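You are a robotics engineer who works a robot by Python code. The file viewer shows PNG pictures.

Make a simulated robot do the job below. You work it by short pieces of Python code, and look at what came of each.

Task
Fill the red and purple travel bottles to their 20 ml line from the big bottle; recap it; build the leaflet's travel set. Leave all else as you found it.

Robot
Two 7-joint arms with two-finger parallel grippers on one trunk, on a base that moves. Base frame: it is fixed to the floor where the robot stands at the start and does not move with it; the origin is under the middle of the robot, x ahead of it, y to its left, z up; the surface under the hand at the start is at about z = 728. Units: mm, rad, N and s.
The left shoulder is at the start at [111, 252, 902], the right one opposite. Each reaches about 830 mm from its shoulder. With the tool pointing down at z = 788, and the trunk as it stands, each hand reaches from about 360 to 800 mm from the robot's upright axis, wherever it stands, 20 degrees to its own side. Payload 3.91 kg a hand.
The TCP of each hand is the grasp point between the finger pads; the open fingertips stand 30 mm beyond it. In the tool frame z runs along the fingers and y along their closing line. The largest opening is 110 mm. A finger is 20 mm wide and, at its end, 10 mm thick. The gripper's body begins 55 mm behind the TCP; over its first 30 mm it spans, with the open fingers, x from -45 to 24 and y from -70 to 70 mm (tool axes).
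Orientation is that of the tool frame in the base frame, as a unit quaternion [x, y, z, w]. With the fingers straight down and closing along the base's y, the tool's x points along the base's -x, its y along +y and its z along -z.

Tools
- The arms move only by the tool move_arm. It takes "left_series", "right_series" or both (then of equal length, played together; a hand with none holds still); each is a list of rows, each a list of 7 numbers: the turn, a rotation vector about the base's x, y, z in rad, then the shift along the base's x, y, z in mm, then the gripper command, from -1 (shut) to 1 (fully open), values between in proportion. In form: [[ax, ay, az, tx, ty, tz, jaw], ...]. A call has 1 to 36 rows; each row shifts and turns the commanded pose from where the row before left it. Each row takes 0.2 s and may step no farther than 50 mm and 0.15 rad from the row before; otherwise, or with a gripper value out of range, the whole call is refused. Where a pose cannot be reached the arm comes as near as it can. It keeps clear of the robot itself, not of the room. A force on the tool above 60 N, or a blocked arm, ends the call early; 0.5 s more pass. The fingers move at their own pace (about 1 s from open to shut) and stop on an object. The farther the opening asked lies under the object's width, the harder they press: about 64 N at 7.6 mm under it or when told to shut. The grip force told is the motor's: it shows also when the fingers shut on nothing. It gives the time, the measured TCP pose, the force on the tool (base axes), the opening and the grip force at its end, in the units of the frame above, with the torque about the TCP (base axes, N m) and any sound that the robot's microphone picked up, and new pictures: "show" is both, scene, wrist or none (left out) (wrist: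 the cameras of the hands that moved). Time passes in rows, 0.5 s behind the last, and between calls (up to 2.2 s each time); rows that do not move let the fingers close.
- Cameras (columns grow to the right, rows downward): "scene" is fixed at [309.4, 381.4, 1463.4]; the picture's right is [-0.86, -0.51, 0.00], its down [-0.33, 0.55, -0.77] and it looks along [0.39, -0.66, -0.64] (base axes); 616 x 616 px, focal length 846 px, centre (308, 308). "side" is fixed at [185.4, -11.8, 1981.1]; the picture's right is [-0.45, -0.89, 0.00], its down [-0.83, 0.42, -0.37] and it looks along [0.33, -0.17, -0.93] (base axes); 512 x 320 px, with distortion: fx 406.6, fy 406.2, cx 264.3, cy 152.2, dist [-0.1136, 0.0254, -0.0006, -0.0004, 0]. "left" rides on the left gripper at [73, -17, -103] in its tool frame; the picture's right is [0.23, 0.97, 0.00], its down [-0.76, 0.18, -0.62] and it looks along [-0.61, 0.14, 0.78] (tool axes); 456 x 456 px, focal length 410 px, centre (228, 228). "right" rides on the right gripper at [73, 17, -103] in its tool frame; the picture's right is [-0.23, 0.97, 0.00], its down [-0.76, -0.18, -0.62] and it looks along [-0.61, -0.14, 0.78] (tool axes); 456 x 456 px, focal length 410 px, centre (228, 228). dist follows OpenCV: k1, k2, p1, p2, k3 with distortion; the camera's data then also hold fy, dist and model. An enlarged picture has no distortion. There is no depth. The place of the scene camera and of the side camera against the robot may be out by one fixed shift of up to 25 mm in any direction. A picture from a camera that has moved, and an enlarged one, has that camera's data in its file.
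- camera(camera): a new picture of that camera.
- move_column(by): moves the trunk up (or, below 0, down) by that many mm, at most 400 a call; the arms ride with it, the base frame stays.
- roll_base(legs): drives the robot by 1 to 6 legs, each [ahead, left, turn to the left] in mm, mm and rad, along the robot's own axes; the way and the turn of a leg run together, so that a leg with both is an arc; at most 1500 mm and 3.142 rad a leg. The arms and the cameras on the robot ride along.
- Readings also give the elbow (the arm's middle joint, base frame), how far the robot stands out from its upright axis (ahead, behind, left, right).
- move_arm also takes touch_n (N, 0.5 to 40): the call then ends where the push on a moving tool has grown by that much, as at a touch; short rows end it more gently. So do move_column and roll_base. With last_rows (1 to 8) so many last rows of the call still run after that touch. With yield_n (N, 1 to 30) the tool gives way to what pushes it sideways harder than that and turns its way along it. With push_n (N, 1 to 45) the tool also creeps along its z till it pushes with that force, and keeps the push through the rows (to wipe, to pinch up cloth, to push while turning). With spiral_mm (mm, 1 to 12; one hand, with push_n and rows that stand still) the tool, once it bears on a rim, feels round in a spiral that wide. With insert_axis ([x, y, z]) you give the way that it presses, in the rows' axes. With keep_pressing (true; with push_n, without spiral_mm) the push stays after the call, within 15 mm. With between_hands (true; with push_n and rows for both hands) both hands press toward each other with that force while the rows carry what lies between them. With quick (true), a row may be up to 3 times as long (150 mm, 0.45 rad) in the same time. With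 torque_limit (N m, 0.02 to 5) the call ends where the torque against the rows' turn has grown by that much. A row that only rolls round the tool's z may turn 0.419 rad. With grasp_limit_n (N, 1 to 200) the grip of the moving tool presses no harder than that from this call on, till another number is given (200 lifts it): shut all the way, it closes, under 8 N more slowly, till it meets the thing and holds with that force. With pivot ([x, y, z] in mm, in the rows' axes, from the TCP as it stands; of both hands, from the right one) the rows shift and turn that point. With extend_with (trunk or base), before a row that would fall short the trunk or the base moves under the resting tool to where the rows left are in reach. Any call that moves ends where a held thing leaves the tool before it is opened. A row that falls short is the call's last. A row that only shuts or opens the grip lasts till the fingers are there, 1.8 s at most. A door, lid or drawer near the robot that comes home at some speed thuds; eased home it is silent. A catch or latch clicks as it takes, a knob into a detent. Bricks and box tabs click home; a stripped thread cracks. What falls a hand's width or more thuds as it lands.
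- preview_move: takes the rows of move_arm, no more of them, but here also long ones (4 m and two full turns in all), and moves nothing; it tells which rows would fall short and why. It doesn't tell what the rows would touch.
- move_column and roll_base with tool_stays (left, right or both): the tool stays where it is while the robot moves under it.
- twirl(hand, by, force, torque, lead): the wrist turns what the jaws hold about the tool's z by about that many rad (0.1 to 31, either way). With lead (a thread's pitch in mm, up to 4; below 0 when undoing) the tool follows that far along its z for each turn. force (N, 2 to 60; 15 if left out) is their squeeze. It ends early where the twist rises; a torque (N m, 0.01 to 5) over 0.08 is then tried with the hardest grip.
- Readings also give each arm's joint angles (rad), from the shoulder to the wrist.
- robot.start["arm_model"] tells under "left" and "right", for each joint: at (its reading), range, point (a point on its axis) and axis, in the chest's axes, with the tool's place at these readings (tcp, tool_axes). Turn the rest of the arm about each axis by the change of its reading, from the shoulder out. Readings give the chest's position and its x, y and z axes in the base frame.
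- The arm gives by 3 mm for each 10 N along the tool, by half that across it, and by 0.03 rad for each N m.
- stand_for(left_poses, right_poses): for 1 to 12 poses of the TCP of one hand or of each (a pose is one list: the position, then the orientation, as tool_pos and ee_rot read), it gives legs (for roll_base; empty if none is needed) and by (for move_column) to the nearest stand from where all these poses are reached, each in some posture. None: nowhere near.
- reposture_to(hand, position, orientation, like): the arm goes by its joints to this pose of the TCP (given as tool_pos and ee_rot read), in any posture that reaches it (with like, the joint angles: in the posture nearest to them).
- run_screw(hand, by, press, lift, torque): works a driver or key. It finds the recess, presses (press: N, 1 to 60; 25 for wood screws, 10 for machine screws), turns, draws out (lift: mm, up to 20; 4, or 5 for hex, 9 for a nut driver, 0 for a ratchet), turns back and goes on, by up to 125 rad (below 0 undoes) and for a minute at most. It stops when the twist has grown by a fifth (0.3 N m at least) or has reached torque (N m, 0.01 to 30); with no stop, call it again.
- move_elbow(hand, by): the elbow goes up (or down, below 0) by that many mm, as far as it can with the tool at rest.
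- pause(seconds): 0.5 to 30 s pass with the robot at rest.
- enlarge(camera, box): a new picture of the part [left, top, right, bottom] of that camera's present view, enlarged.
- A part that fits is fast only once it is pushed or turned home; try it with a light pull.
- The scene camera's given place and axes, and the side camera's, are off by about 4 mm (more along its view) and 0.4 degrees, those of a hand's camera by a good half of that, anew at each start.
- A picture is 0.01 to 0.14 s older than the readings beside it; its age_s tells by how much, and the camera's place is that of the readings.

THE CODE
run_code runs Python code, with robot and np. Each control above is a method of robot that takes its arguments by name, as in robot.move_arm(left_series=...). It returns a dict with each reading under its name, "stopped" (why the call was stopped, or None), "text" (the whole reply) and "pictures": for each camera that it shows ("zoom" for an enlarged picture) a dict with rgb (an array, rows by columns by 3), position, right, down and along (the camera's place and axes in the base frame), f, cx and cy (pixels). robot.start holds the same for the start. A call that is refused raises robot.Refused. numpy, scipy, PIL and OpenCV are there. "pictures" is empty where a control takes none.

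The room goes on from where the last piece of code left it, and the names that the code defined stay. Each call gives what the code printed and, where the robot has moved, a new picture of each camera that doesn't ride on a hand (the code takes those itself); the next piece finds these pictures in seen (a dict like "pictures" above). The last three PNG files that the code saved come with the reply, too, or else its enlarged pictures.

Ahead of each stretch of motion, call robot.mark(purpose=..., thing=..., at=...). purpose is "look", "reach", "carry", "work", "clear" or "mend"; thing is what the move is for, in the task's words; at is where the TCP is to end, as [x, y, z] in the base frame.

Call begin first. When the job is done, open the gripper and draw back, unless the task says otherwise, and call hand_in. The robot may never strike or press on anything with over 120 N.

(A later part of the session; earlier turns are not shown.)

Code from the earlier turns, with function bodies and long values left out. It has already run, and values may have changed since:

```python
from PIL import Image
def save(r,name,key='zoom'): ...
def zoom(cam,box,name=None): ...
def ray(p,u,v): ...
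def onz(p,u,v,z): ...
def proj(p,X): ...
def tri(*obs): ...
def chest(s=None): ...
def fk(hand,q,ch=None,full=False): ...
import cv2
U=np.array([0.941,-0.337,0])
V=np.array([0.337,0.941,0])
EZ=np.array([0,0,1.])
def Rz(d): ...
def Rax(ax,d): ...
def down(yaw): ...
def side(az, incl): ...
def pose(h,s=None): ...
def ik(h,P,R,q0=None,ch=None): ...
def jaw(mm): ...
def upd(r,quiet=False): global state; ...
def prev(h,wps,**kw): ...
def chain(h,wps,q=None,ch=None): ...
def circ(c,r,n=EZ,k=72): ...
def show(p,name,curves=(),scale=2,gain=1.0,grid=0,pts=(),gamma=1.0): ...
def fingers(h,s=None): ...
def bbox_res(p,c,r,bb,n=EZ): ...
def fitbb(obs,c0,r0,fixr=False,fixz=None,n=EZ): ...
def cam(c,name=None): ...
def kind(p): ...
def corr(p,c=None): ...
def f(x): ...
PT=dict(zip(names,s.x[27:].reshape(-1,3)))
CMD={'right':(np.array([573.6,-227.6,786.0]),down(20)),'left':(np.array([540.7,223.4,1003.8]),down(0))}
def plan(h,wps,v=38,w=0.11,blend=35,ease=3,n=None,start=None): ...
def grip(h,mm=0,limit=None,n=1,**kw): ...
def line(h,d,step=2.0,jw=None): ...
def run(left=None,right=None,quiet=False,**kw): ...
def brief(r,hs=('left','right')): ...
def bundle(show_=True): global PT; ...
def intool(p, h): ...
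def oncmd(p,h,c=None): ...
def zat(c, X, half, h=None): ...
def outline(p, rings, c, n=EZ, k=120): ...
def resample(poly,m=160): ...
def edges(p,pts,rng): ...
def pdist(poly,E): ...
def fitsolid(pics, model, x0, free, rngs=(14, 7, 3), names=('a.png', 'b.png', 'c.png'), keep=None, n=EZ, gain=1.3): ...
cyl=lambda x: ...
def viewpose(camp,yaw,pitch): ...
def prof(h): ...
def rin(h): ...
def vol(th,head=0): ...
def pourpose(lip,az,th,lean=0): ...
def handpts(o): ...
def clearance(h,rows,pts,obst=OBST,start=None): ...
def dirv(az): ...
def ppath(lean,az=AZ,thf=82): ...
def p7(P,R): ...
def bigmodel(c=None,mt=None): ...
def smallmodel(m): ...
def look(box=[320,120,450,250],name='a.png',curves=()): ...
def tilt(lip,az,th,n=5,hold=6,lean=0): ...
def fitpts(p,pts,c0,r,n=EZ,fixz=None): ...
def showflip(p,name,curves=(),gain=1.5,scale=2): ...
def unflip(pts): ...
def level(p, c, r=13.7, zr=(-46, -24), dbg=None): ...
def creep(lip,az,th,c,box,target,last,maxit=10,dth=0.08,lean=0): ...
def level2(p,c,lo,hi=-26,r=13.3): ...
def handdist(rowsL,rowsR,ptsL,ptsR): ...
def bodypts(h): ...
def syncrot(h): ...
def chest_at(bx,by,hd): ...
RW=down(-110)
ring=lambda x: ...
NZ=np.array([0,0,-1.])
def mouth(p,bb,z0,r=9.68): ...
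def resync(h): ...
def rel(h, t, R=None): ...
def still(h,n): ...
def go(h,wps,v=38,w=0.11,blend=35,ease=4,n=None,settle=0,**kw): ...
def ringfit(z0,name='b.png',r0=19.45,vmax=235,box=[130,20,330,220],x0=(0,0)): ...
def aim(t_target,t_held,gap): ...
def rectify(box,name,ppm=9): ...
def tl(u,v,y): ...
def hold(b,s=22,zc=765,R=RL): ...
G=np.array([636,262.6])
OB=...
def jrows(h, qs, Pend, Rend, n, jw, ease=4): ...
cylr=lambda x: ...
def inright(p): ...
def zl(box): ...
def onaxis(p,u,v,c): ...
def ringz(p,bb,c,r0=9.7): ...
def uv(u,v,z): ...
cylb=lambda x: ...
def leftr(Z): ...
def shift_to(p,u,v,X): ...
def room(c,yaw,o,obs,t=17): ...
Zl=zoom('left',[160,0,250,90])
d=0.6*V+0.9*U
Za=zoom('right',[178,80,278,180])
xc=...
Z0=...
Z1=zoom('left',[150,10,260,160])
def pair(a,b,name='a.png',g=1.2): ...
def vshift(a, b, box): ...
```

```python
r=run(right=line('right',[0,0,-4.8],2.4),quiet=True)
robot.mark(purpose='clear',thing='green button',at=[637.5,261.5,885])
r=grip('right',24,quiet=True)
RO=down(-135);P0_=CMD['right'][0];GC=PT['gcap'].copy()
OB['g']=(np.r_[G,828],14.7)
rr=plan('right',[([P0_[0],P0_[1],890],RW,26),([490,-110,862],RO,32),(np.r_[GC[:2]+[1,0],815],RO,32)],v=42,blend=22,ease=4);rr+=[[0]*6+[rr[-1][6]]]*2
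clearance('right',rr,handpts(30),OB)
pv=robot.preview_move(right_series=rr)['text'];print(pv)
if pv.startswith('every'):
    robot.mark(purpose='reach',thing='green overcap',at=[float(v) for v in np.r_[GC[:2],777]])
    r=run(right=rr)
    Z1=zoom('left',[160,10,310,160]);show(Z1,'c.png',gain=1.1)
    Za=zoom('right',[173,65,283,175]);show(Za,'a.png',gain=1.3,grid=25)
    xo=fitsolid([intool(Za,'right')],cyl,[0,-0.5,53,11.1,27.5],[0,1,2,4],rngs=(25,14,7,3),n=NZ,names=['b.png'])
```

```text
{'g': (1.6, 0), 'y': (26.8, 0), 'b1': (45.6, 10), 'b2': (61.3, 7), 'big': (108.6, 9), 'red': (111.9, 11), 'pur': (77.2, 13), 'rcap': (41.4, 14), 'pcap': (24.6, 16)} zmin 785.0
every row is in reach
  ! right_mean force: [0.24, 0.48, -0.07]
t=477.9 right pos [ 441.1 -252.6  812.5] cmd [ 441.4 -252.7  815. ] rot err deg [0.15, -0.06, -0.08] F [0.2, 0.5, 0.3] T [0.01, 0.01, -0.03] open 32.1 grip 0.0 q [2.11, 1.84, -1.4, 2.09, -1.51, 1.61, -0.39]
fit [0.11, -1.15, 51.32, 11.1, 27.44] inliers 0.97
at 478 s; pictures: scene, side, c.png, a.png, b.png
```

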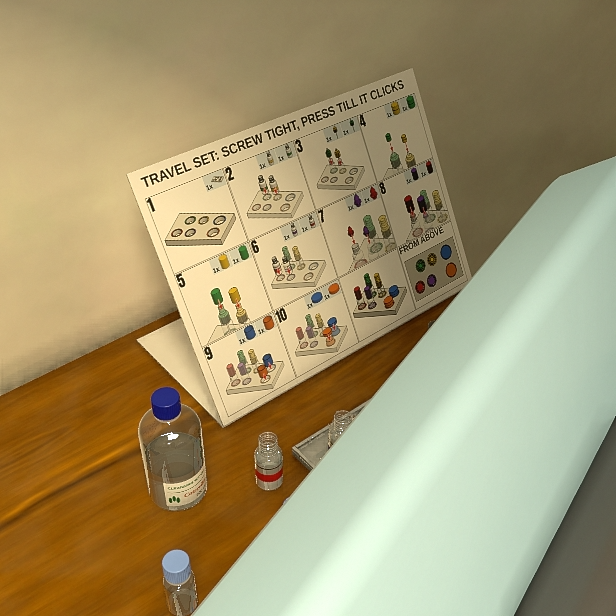

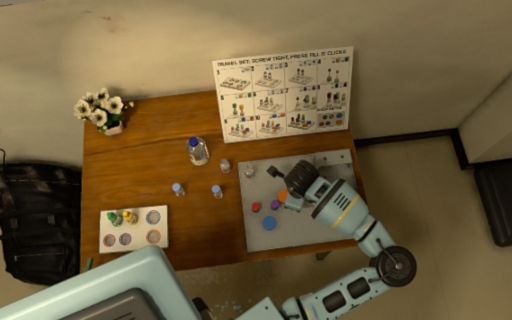

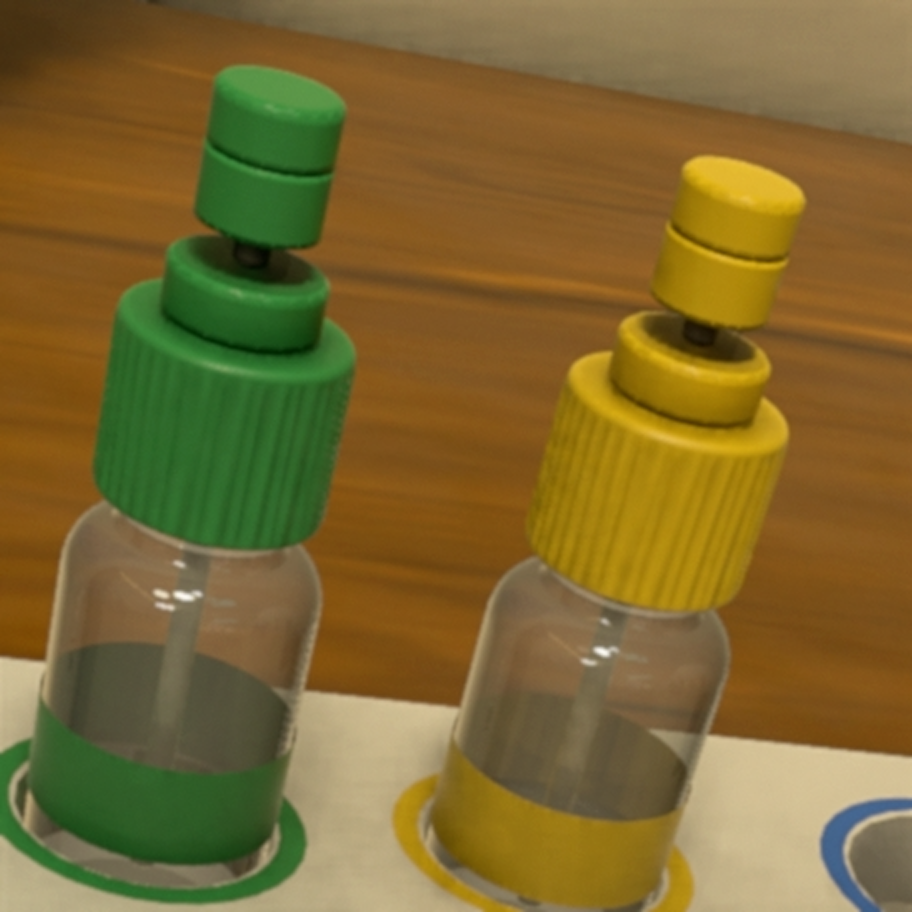

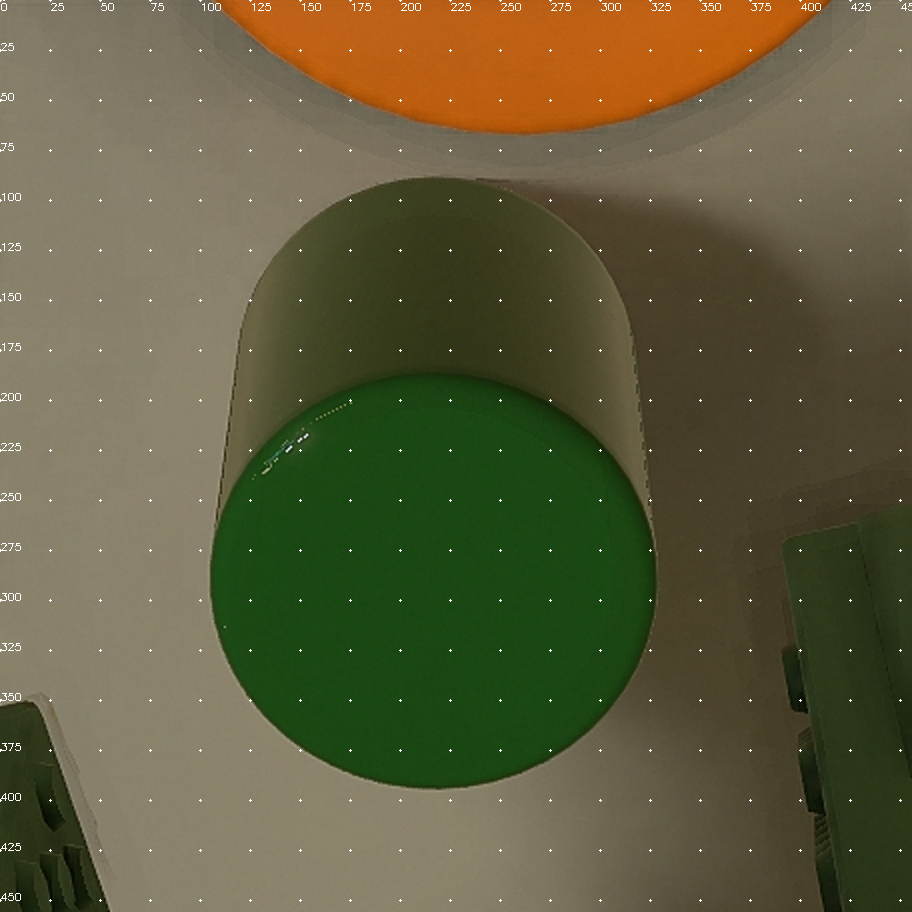

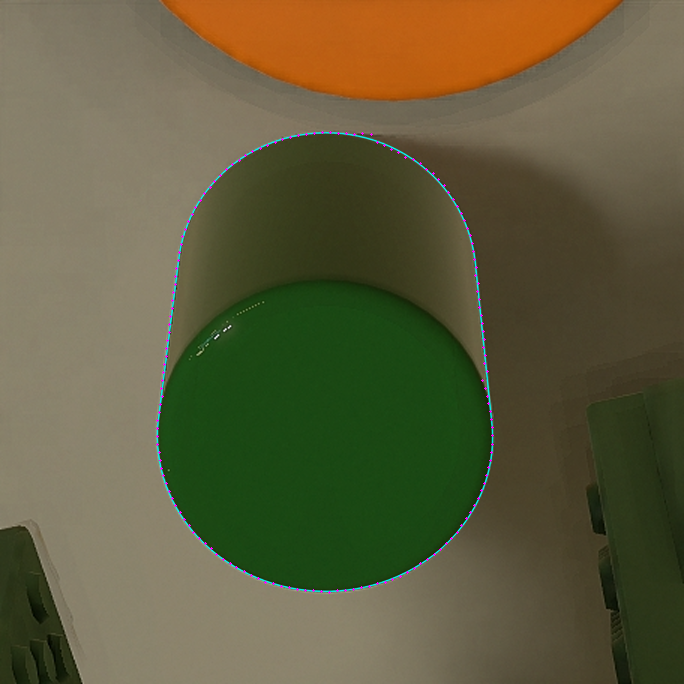

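```python
def fetch(x,held,R,o,model,par,box,limit,wps,thing,at,rng=(20,30),n=8,pre=24,blend=22,keep=None,settle=3,lowpts=None):
    # down round the part measured at x (tool frame), a last look, grip, and carry along wps
    held=np.array(held,float);tg=aim(x[:3],held,0)
    r=go('right',[(tg+[0,0,pre],R,o),(tg,R,o)],n=n,ease=3,blend=6,settle=1)
    x2=fitsolid([intool(zoom('right',box),'right')],model,[*held,*par],[0,1,2],rngs=(20,10,5,3),n=NZ,names=['b.png'],keep=keep)
    if np.linalg.norm(x2[:3]-held)>3: print('not gripped');return None
    d=pose('right')[1]@((x2[:3]-held)*[.7,.7,.8])
    r=run(right=[[0,0,0]+[float(v) for v in d]+[jaw(o-3)],[0]*6+[-1]],grasp_limit_n=limit)
    if not rng[0]<r['right_opening']<rng[1]: print('odd opening');return None
    P0_=CMD['right'][0];w=[([P0_[0],P0_[1],wps[0]],R,None)]+wps[1:]
    rr=plan('right',w,v=42,blend=blend,ease=5);rr+=[[0]*6+[-1]]*settle
    clearance('right',rr,np.vstack([handpts(r['right_opening']+2),lowpts]),OB)
    pv=robot.preview_move(right_series=rr)['text']
    if not pv.startswith('every'): print(pv);return None
    robot.mark(purpose='carry',thing=thing,at=[float(v) for v in at]);run(right=rr);return x2
GS=np.array([637.2,261.6])
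x2=fetch(xo,(0.3,-0.4,16),RO,32,cyl,(11.1,27.45),[163,105,293,235],45,[835,([490,-120,878],RO,None),(np.r_[GS-[8,22],890],RW,None),(np.r_[GS,881],RW,None)],'green overcap',np.r_[GS,850],rng=(19,24),lowpts=circ((0,0,43.5),11.1,EZ,8))
if x2 is not None:
    Zb=zoom('right',[163,105,293,235]);Za=zoom('right',[178,55,278,155]);Zl=zoom('left',[155,0,255,100])
    show(Zl,'c.png',gain=1.1,grid=25)
    xo2=fitsolid([intool(Zb,'right')],cyl,[0.3,-0.4,16,11.1,27.45],[0,1,2],rngs=(10,5,3),n=NZ,names=['b.png'],keep=lambda i,j,E:(E[:,1]<130)|(E[:,1]>330))
    xc=fitsolid([intool(Za,'right')],cylr,[0.5,-0.5,73.5,12.52,17.8],[0,1,2],rngs=(25,14,7,3),n=NZ,names=['a.png'],keep=lambda i,j,E:(E[:,1]<290))
```

```text
t=479.8 right pos [ 441.7 -251.2  776.4] cmd [ 440.8 -252.2  779.7] rot err deg [0.15, -0.06, -0.08] F [-0.6, -0.1, 0.2] T [0.02, 0.03, -0.02] open 32.1 grip 0.0 q [2.12, 1.83, -1.53, 2.09, -1.57, 1.51, -0.39]
fit [-1.21, -0.66, 15.67, 11.1, 27.45] inliers 0.97
t=481.0 right pos [ 441.8 -253.1  778.6] cmd [ 439.9 -252.9  779.9] rot err deg [0.15, -0.06, -0.08] F [-0.3, -0.5, -1.0] T [0.03, 0.02, -0.03] open 21.1 grip 38.6 q [2.11, 1.84, -1.52, 2.09, -1.57, 1.51, -0.39]
{'g': (9.5, 19), 'y': (17.2, 15), 'b1': (53.2, 9), 'b2': (67.9, 12), 'big': (113.2, 10), 'red': (117.6, 8), 'pur': (84.9, 6), 'rcap': (47.8, 5), 'pcap': (32.1, 0)} zmin 740.5
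  ! right_mean force: [-0.09, -0.16, -0.43]
t=485.7 right pos [637.  262.5 879. ] cmd [637.2 261.6 881. ] rot err deg [0.04, -0.25, -0.2] F [0.5, 0.1, 0.4] T [0.01, -0.01, -0.01] open 21.1 grip 38.8 q [2.29, 0.2, -1.41, 1.23, -1.57, 1.76, -0.05]
fit [0.13, -0.44, 16.09, 11.1, 27.45] inliers 0.93
fit [-1.22, -0.2, 71.55, 12.52, 17.8] inliers 0.9
at 486 s; pictures: scene, side, c.png, b.png, a.png
```

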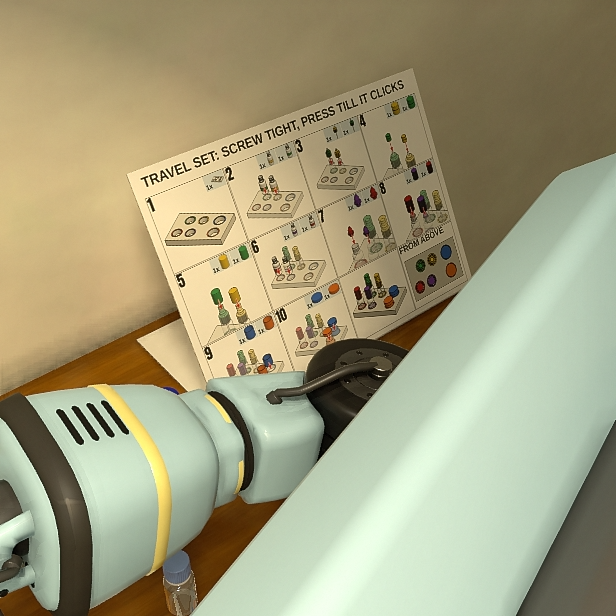

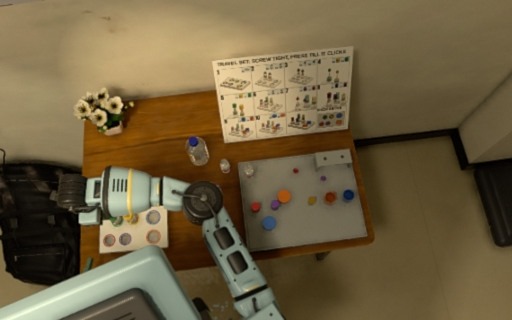

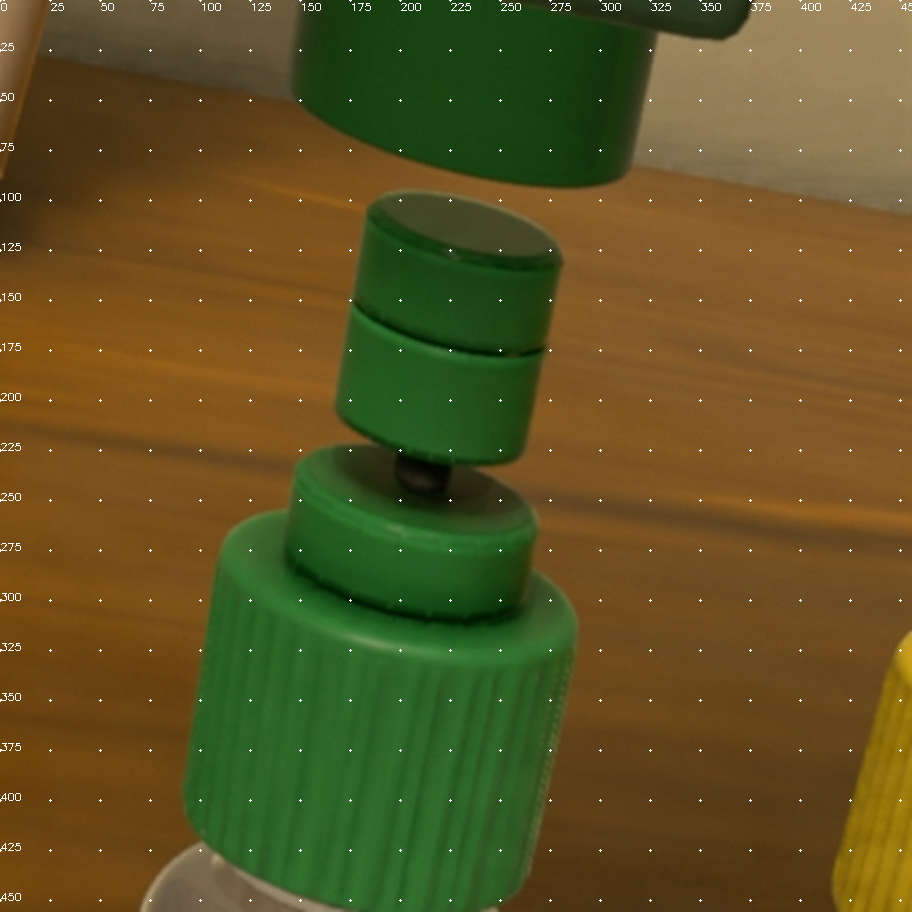

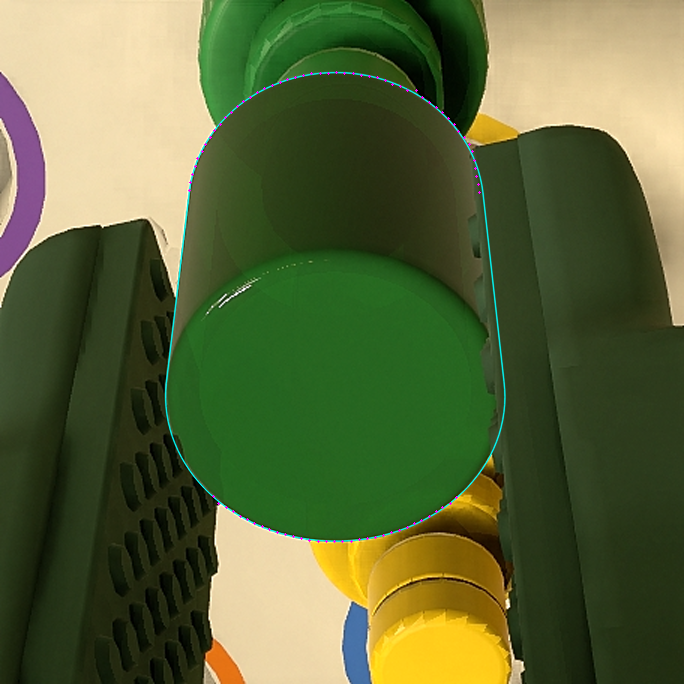

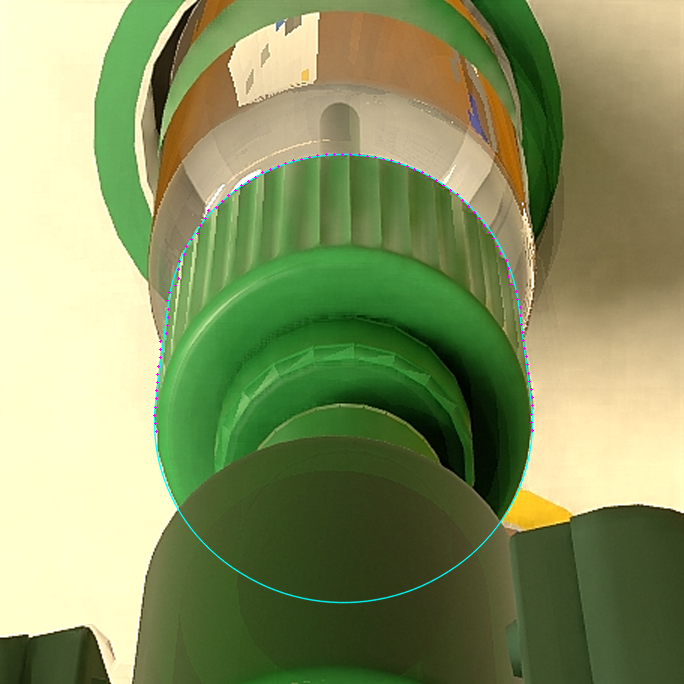

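```python
d=-1.0*V+0.3*U;tg=CMD['right'][0]+d+[0,0,-18.5]
r=go('right',[(tg+[0,0,14],RW,None),(tg,RW,None)],n=6,ease=2,blend=3,settle=1)
Za=zoom('right',[178,65,278,165]);Zl=zoom('left',[155,0,255,100]);show(Zl,'c.png',gain=1.2,grid=25)
xc=fitsolid([intool(Za,'right')],cylr,[0,-0.5,53,12.52,17.8],[0,1,2],rngs=(20,10,5,3),n=NZ,names=['a.png'],keep=lambda i,j,E:(E[:,1]<300))
```

```text
t=487.2 right pos [637.4 260.6 860.3] cmd [637.1 260.6 862.5] rot err deg [0.04, -0.25, -0.2] F [0.4, -0.4, -0.1] T [-0.04, -0.01, 0.01] open 21.1 grip 38.0 q [2.26, 0.22, -1.42, 1.25, -1.58, 1.74, -0.04]
fit [1.26, -0.46, 53.49, 12.52, 17.8] inliers 0.87
at 487 s; pictures: scene, side, c.png, a.png
```

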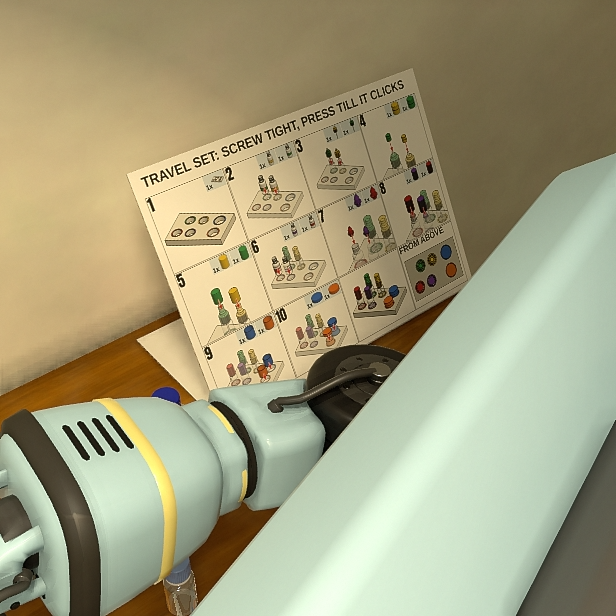

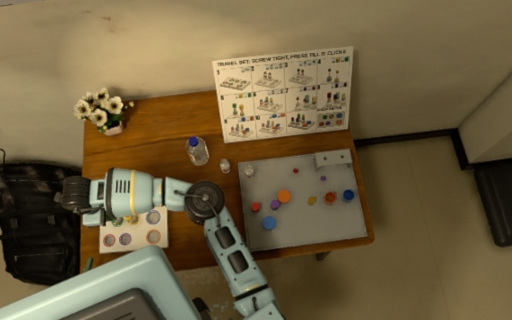

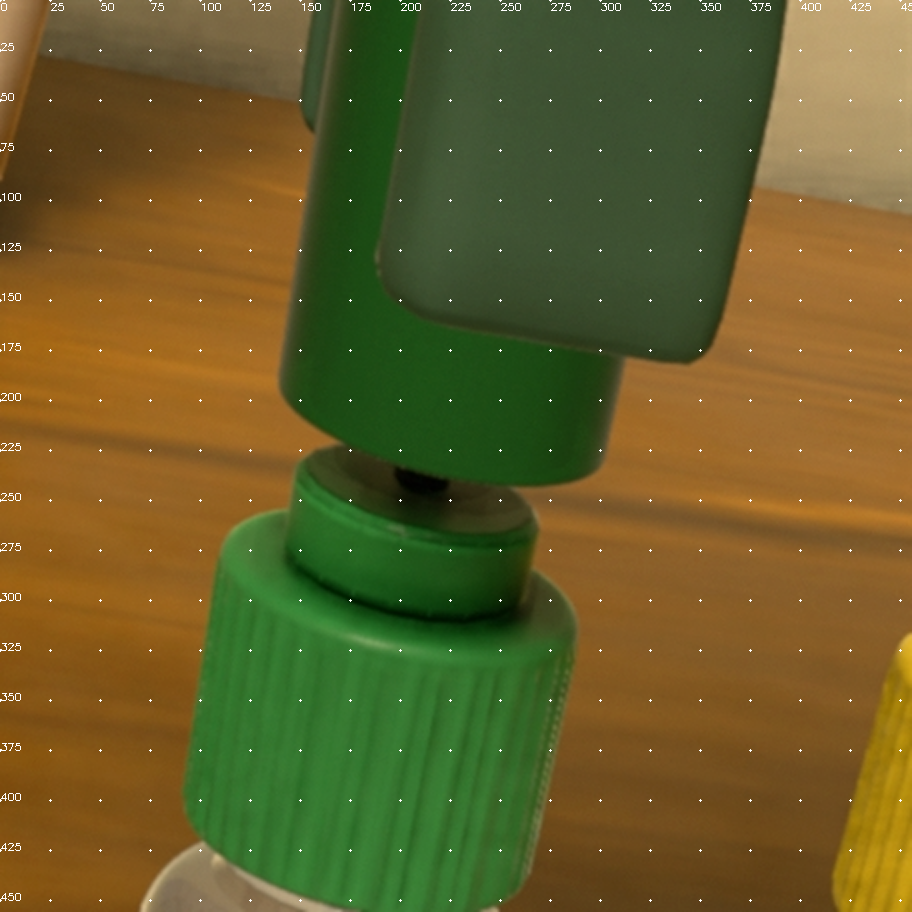

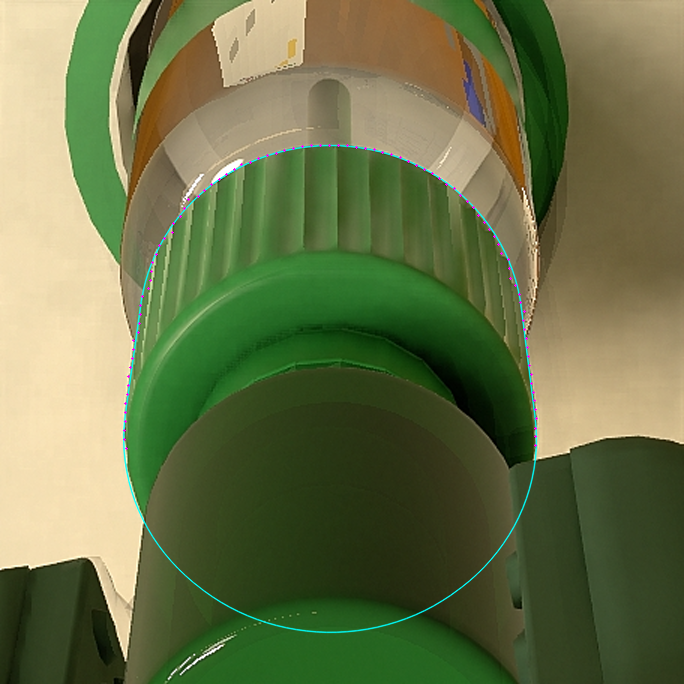

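```python
robot.mark(purpose='work',thing='green overcap',at=[637.4,261.4,851])
d=0.9*V
r=run(right=[[0,0,0,float(d[0]),float(d[1]),-0.7,-1]]+line('right',[0,0,-19.5],1.3),touch_n=14)
Z0=zoom('left',[150,10,260,160]);show(Z0,'b.png',gain=1.2)
```

```text
! heard: snap
  ! stopped in row 16 (right hand): the force on the tool changed by as much as was asked; the commanded pose now lies on the row's line, as far along as the tool got
t=491.2 right pos [636.8 262.1 849.6] cmd [637.4 261.4 849.6] rot err deg [0.04, -0.25, -0.2] F [-0.3, 0.1, 2.5] T [0.01, -0.03, -0.02] open 21.1 grip 38.2 q [2.25, 0.22, -1.43, 1.26, -1.6, 1.72, -0.04]
at 491 s; pictures: scene, side, b.png
```

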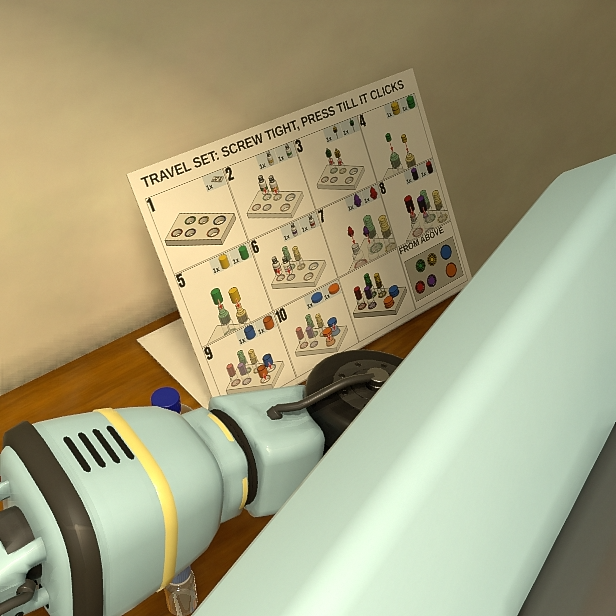

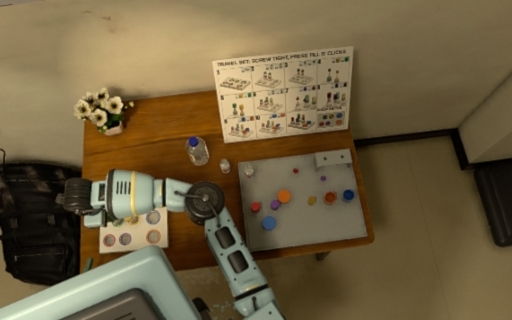

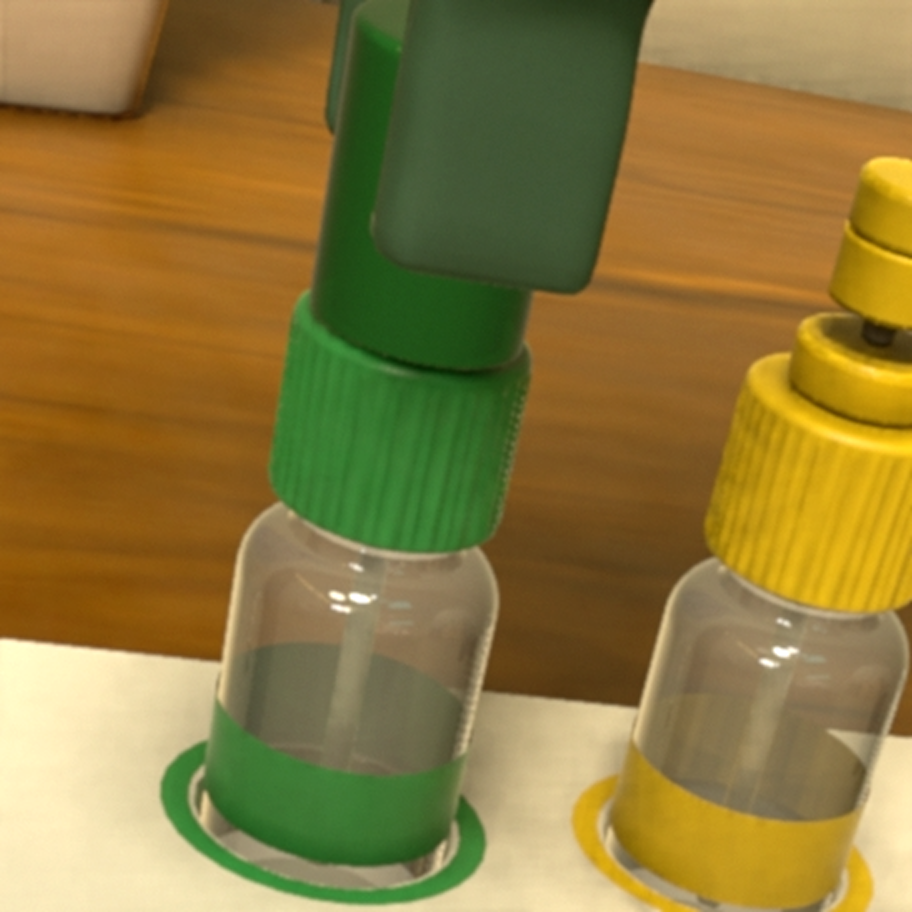

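```python
def pulltest(box,patch,Z0,thing,o,up=4.5,need=7):
    r=run(right=line('right',[0,0,up],2.5)+still('right',1),quiet=True)
    Z1=zoom('left',box);pair(Z0,Z1,'a.png');s=vshift(Z0,Z1,patch);print('patch moved',s,'force',r['right_ft_force'])
    if s[1]>-need: print('did not follow');return False
    run(right=line('right',[0,0,-up+0.4],2.4),quiet=True)
    robot.mark(purpose='clear',thing=thing,at=[float(v) for v in CMD['right'][0]+[0,0,35]])
    grip('right',o,quiet=True);return True
def leave(zup,wps,thing,at,o0=None,R0=None,blend=22,settle=2):
    P0_=CMD['right'][0]
    rr=plan('right',[([P0_[0],P0_[1],zup],CMD['right'][1] if R0 is None else R0,o0)]+wps,v=42,blend=blend,ease=4);rr+=[[0]*6+[rr[-1][6]]]*settle
    clearance('right',rr,handpts(wps[-1][2]),OB)
    pv=robot.preview_move(right_series=rr)['text']
    if not pv.startswith('every'): print(pv);return False
    robot.mark(purpose='reach',thing=thing,at=[float(v) for v in at]);run(right=rr);return True
OB['g']=(np.r_[G,833],12.5);YC=PT['ycap'].copy()
if pulltest([150,10,260,160],[115,190,270,300],Z0,'green overcap',32):
    if leave(893,[([480,-130,864],RW,32),(np.r_[YC[:2]+[0.5,0],815],RW,32)],'yellow overcap',np.r_[YC[:2],777]):
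        Za=zoom('right',[173,65,283,175])
        xo=fitsolid([intool(Za,'right')],cyl,[0,-0.5,52,11.1,27.45],[0,1,2],rngs=(25,14,7,3),n=NZ,names=['b.png'])
```

```text
patch moved (np.int64(3), np.int64(-11)) force [-0.1, 2.0, -0.2]
{'g': (4.5, 0), 'y': (27.0, 0), 'b1': (49.4, 10), 'b2': (64.7, 7), 'big': (114.6, 9), 'red': (115.5, 11), 'pur': (82.3, 13), 'rcap': (56.4, 13), 'pcap': (39.3, 15)} zmin 785.0
  ! right_mean force: [-0.12, 0.16, -0.21]
t=497.6 right pos [ 420.2 -303.1  814.4] cmd [ 422.5 -304.4  815. ] rot err deg [-0.06, -0.32, 0.21] F [0.2, -1.1, 0.3] T [-0.01, -0.02, 0.01] open 32.0 grip 0.0 q [2.16, 1.93, -1.45, 2.01, -1.52, 1.62, -1.0]
fit [-1.61, 1.59, 52.43, 11.1, 27.45] inliers 0.97
at 498 s; pictures: scene, side, a.png, b.png
```

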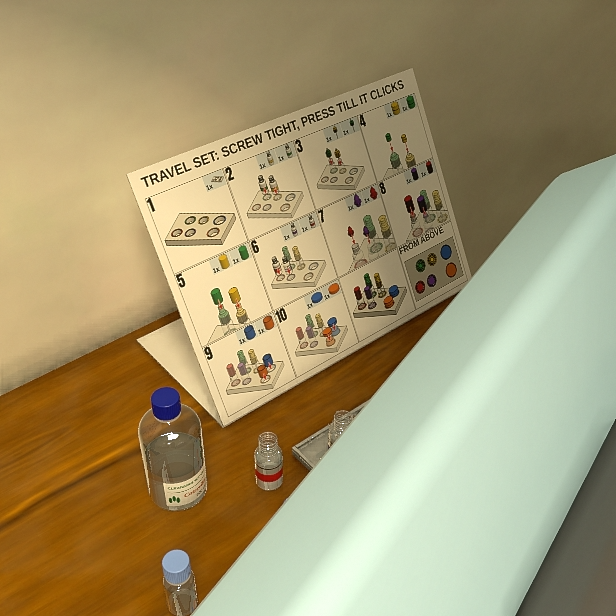

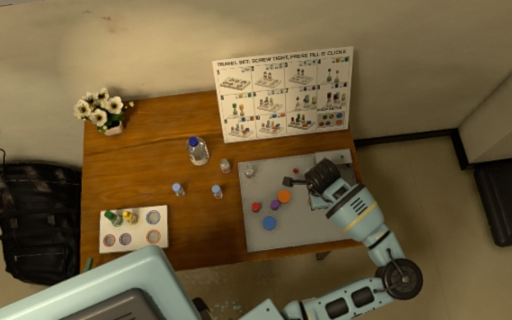

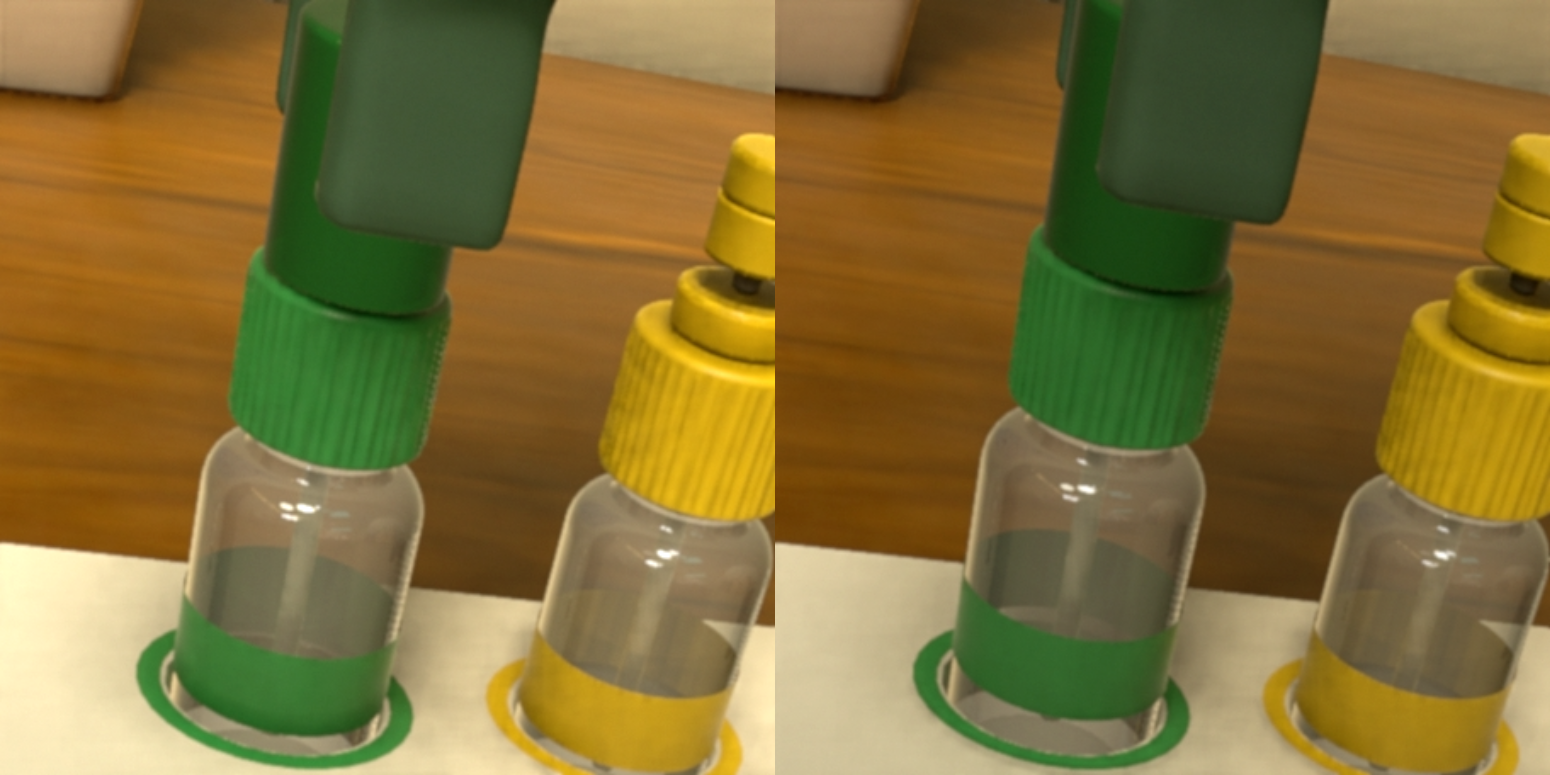

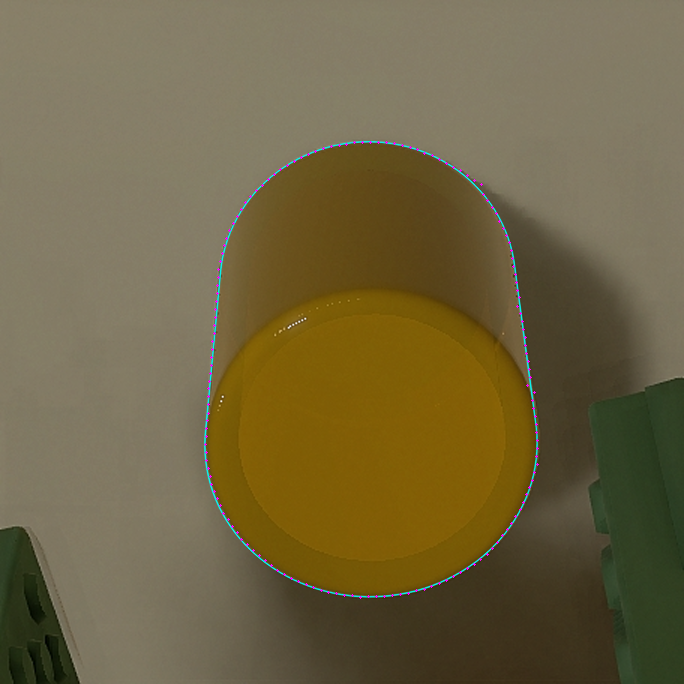

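```python
YS=np.array([618.3,215.4])
x2=fetch(xo,(0.3,-0.4,16),RW,32,cyl,(11.1,27.45),[163,105,293,235],45,[835,([480,-150,878],RW,None),(np.r_[YS-[8,22],890],RW,None),(np.r_[YS,881],RW,None)],'yellow overcap',np.r_[YS,850],rng=(19,24),lowpts=circ((0,0,43.5),11.1,EZ,8))
if x2 is not None:
    Zb=zoom('right',[163,105,293,235]);Za=zoom('right',[178,55,278,155]);Zl=zoom('left',[235,0,335,100])
    show(Zl,'c.png',gain=1.1,grid=25)
    xo2=fitsolid([intool(Zb,'right')],cyl,[0.3,-0.4,16,11.1,27.45],[0,1,2],rngs=(10,5,3),n=NZ,names=['b.png'],keep=lambda i,j,E:(E[:,1]<130)|(E[:,1]>330))
    xc=fitsolid([intool(Za,'right')],cylr,[0,-0.5,73,12.52,17.8],[0,1,2],rngs=(25,14,7,3),n=NZ,names=['a.png'],keep=lambda i,j,E:(E[:,1]<290))
```

```text
t=499.7 right pos [ 423.2 -305.5  777.4] cmd [ 424.  -306.9  778.6] rot err deg [-0.06, -0.32, 0.21] F [0.4, 0.5, 0.4] T [-0.02, 0.02, 0.01] open 32.0 grip 0.0 q [2.11, 1.92, -1.53, 2.0, -1.56, 1.49, -1.01]
fit [0.29, -1.04, 15.15, 11.1, 27.45] inliers 0.97
t=501.0 right pos [ 423.6 -305.   778.6] cmd [ 423.5 -306.8  779.3] rot err deg [-0.06, -0.32, -0.36] F [-0.3, 0.8, 0.0] T [0.01, -0.01, 0.0] open 21.3 grip 37.7 q [2.1, 1.92, -1.53, 2.0, -1.56, 1.5, -1.0]
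{'g': (27.6, 22), 'y': (9.5, 19), 'b1': (52.7, 10), 'b2': (67.9, 13), 'big': (117.1, 12), 'red': (119.1, 9), 'pur': (88.1, 7), 'rcap': (59.5, 6), 'pcap': (43.7, 5)} zmin 739.9
  ! right_mean force: [0.14, 0.12, 0.13]
t=505.7 right pos [615.9 216.9 880. ] cmd [618.3 215.4 881. ] rot err deg [-0.35, -0.1, 0.21] F [0.7, 1.0, -0.1] T [0.01, -0.01, -0.03] open 21.3 grip 38.4 q [2.28, 0.36, -1.4, 1.44, -1.53, 1.77, 0.0]
fit [0.24, -0.52, 15.26, 11.1, 27.45] inliers 0.94
fit [0.05, 0.26, 72.66, 12.52, 17.8] inliers 0.92
at 506 s; pictures: scene, side, c.png, b.png, a.png
```

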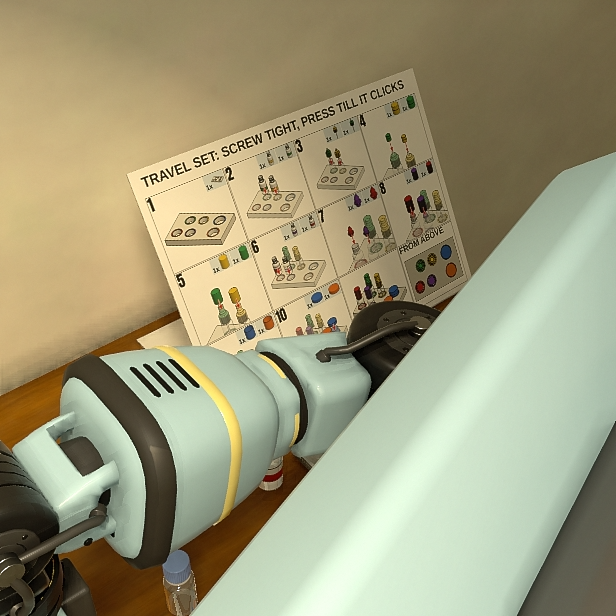

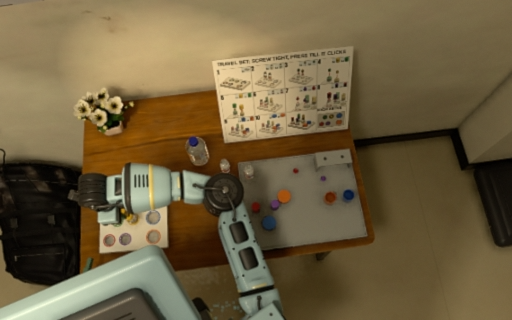

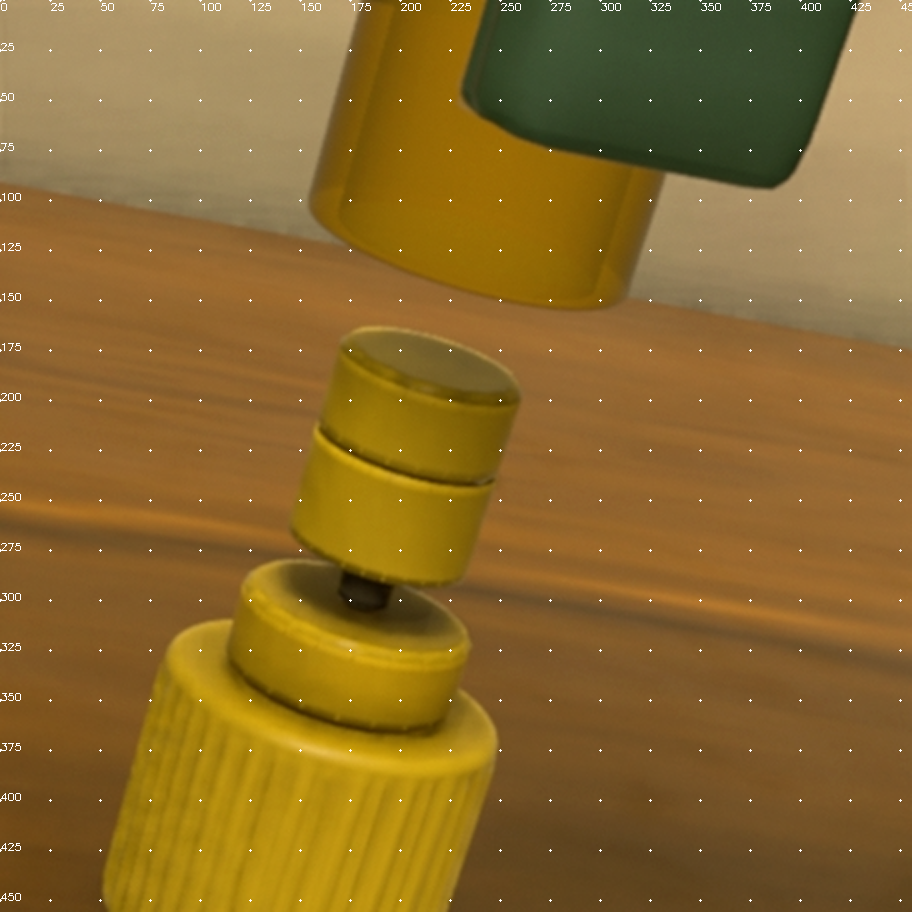

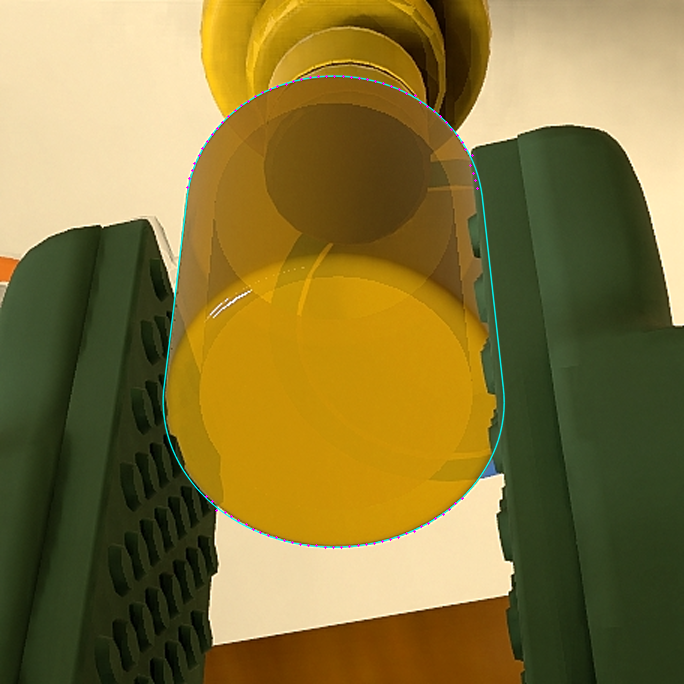

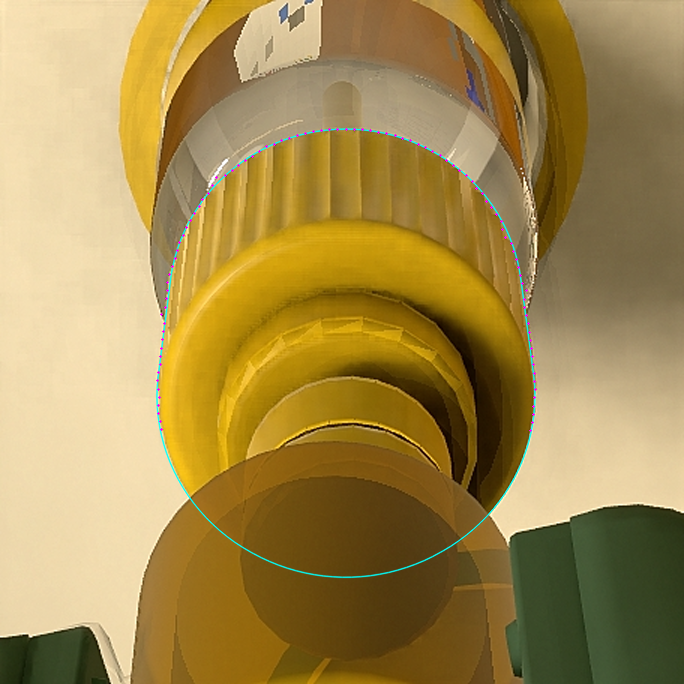

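```python
d=0.2*V+0.8*U;tg=CMD['right'][0]+d+[0,0,-20]
r=go('right',[(tg+[0,0,15],RW,None),(tg,RW,None)],n=6,ease=2,blend=3,settle=1)
Za=zoom('right',[178,65,278,165]);Zl=zoom('left',[235,0,335,100]);show(Zl,'c.png',gain=1.2,grid=25)
xc=fitsolid([intool(Za,'right')],cylr,[0.2,-0.5,52.7,12.52,17.8],[0,1,2],rngs=(20,10,5,3),n=NZ,names=['a.png'],keep=lambda i,j,E:(E[:,1]<300))
e=xc[:2]-[0.35,-0.5]
if np.linalg.norm(e)<1.6:
    d=pose('right')[1]@np.r_[e*0.85,0]
    robot.mark(purpose='work',thing='yellow overcap',at=[float(v) for v in tg+d+[0,0,-11]])
    r=run(right=[[0,0,0,float(d[0]),float(d[1]),-0.7,-1]]+line('right',[0,0,-20.8],1.3),touch_n=14)
    Z0=zoom('left',[215,20,335,170]);show(Z0,'b.png',gain=1.2,grid=50)
```

```text
t=507.3 right pos [617.1 216.  858. ] cmd [619.1 215.3 861. ] rot err deg [-0.25, -0.04, 0.21] F [-0.5, 0.1, 0.3] T [0.01, -0.02, -0.03] open 21.3 grip 37.8 q [2.25, 0.38, -1.42, 1.46, -1.56, 1.74, 0.0]
fit [1.65, -0.07, 50.82, 12.52, 17.8] inliers 0.91
  ! heard: snap
  ! stopped in row 17 (right hand): the force on the tool changed by as much as was asked; the commanded pose now lies on the row's line, as far along as the tool got
t=511.1 right pos [618.1 215.9 848.9] cmd [619.8 216.2 848.9] rot err deg [-0.19, -0.13, 0.21] F [-0.2, -0.3, 2.4] T [-0.01, -0.04, 0.0] open 21.3 grip 37.2 q [2.24, 0.37, -1.42, 1.46, -1.57, 1.73, 0.0]
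at 511 s; pictures: scene, side, c.png, a.png, b.png
```

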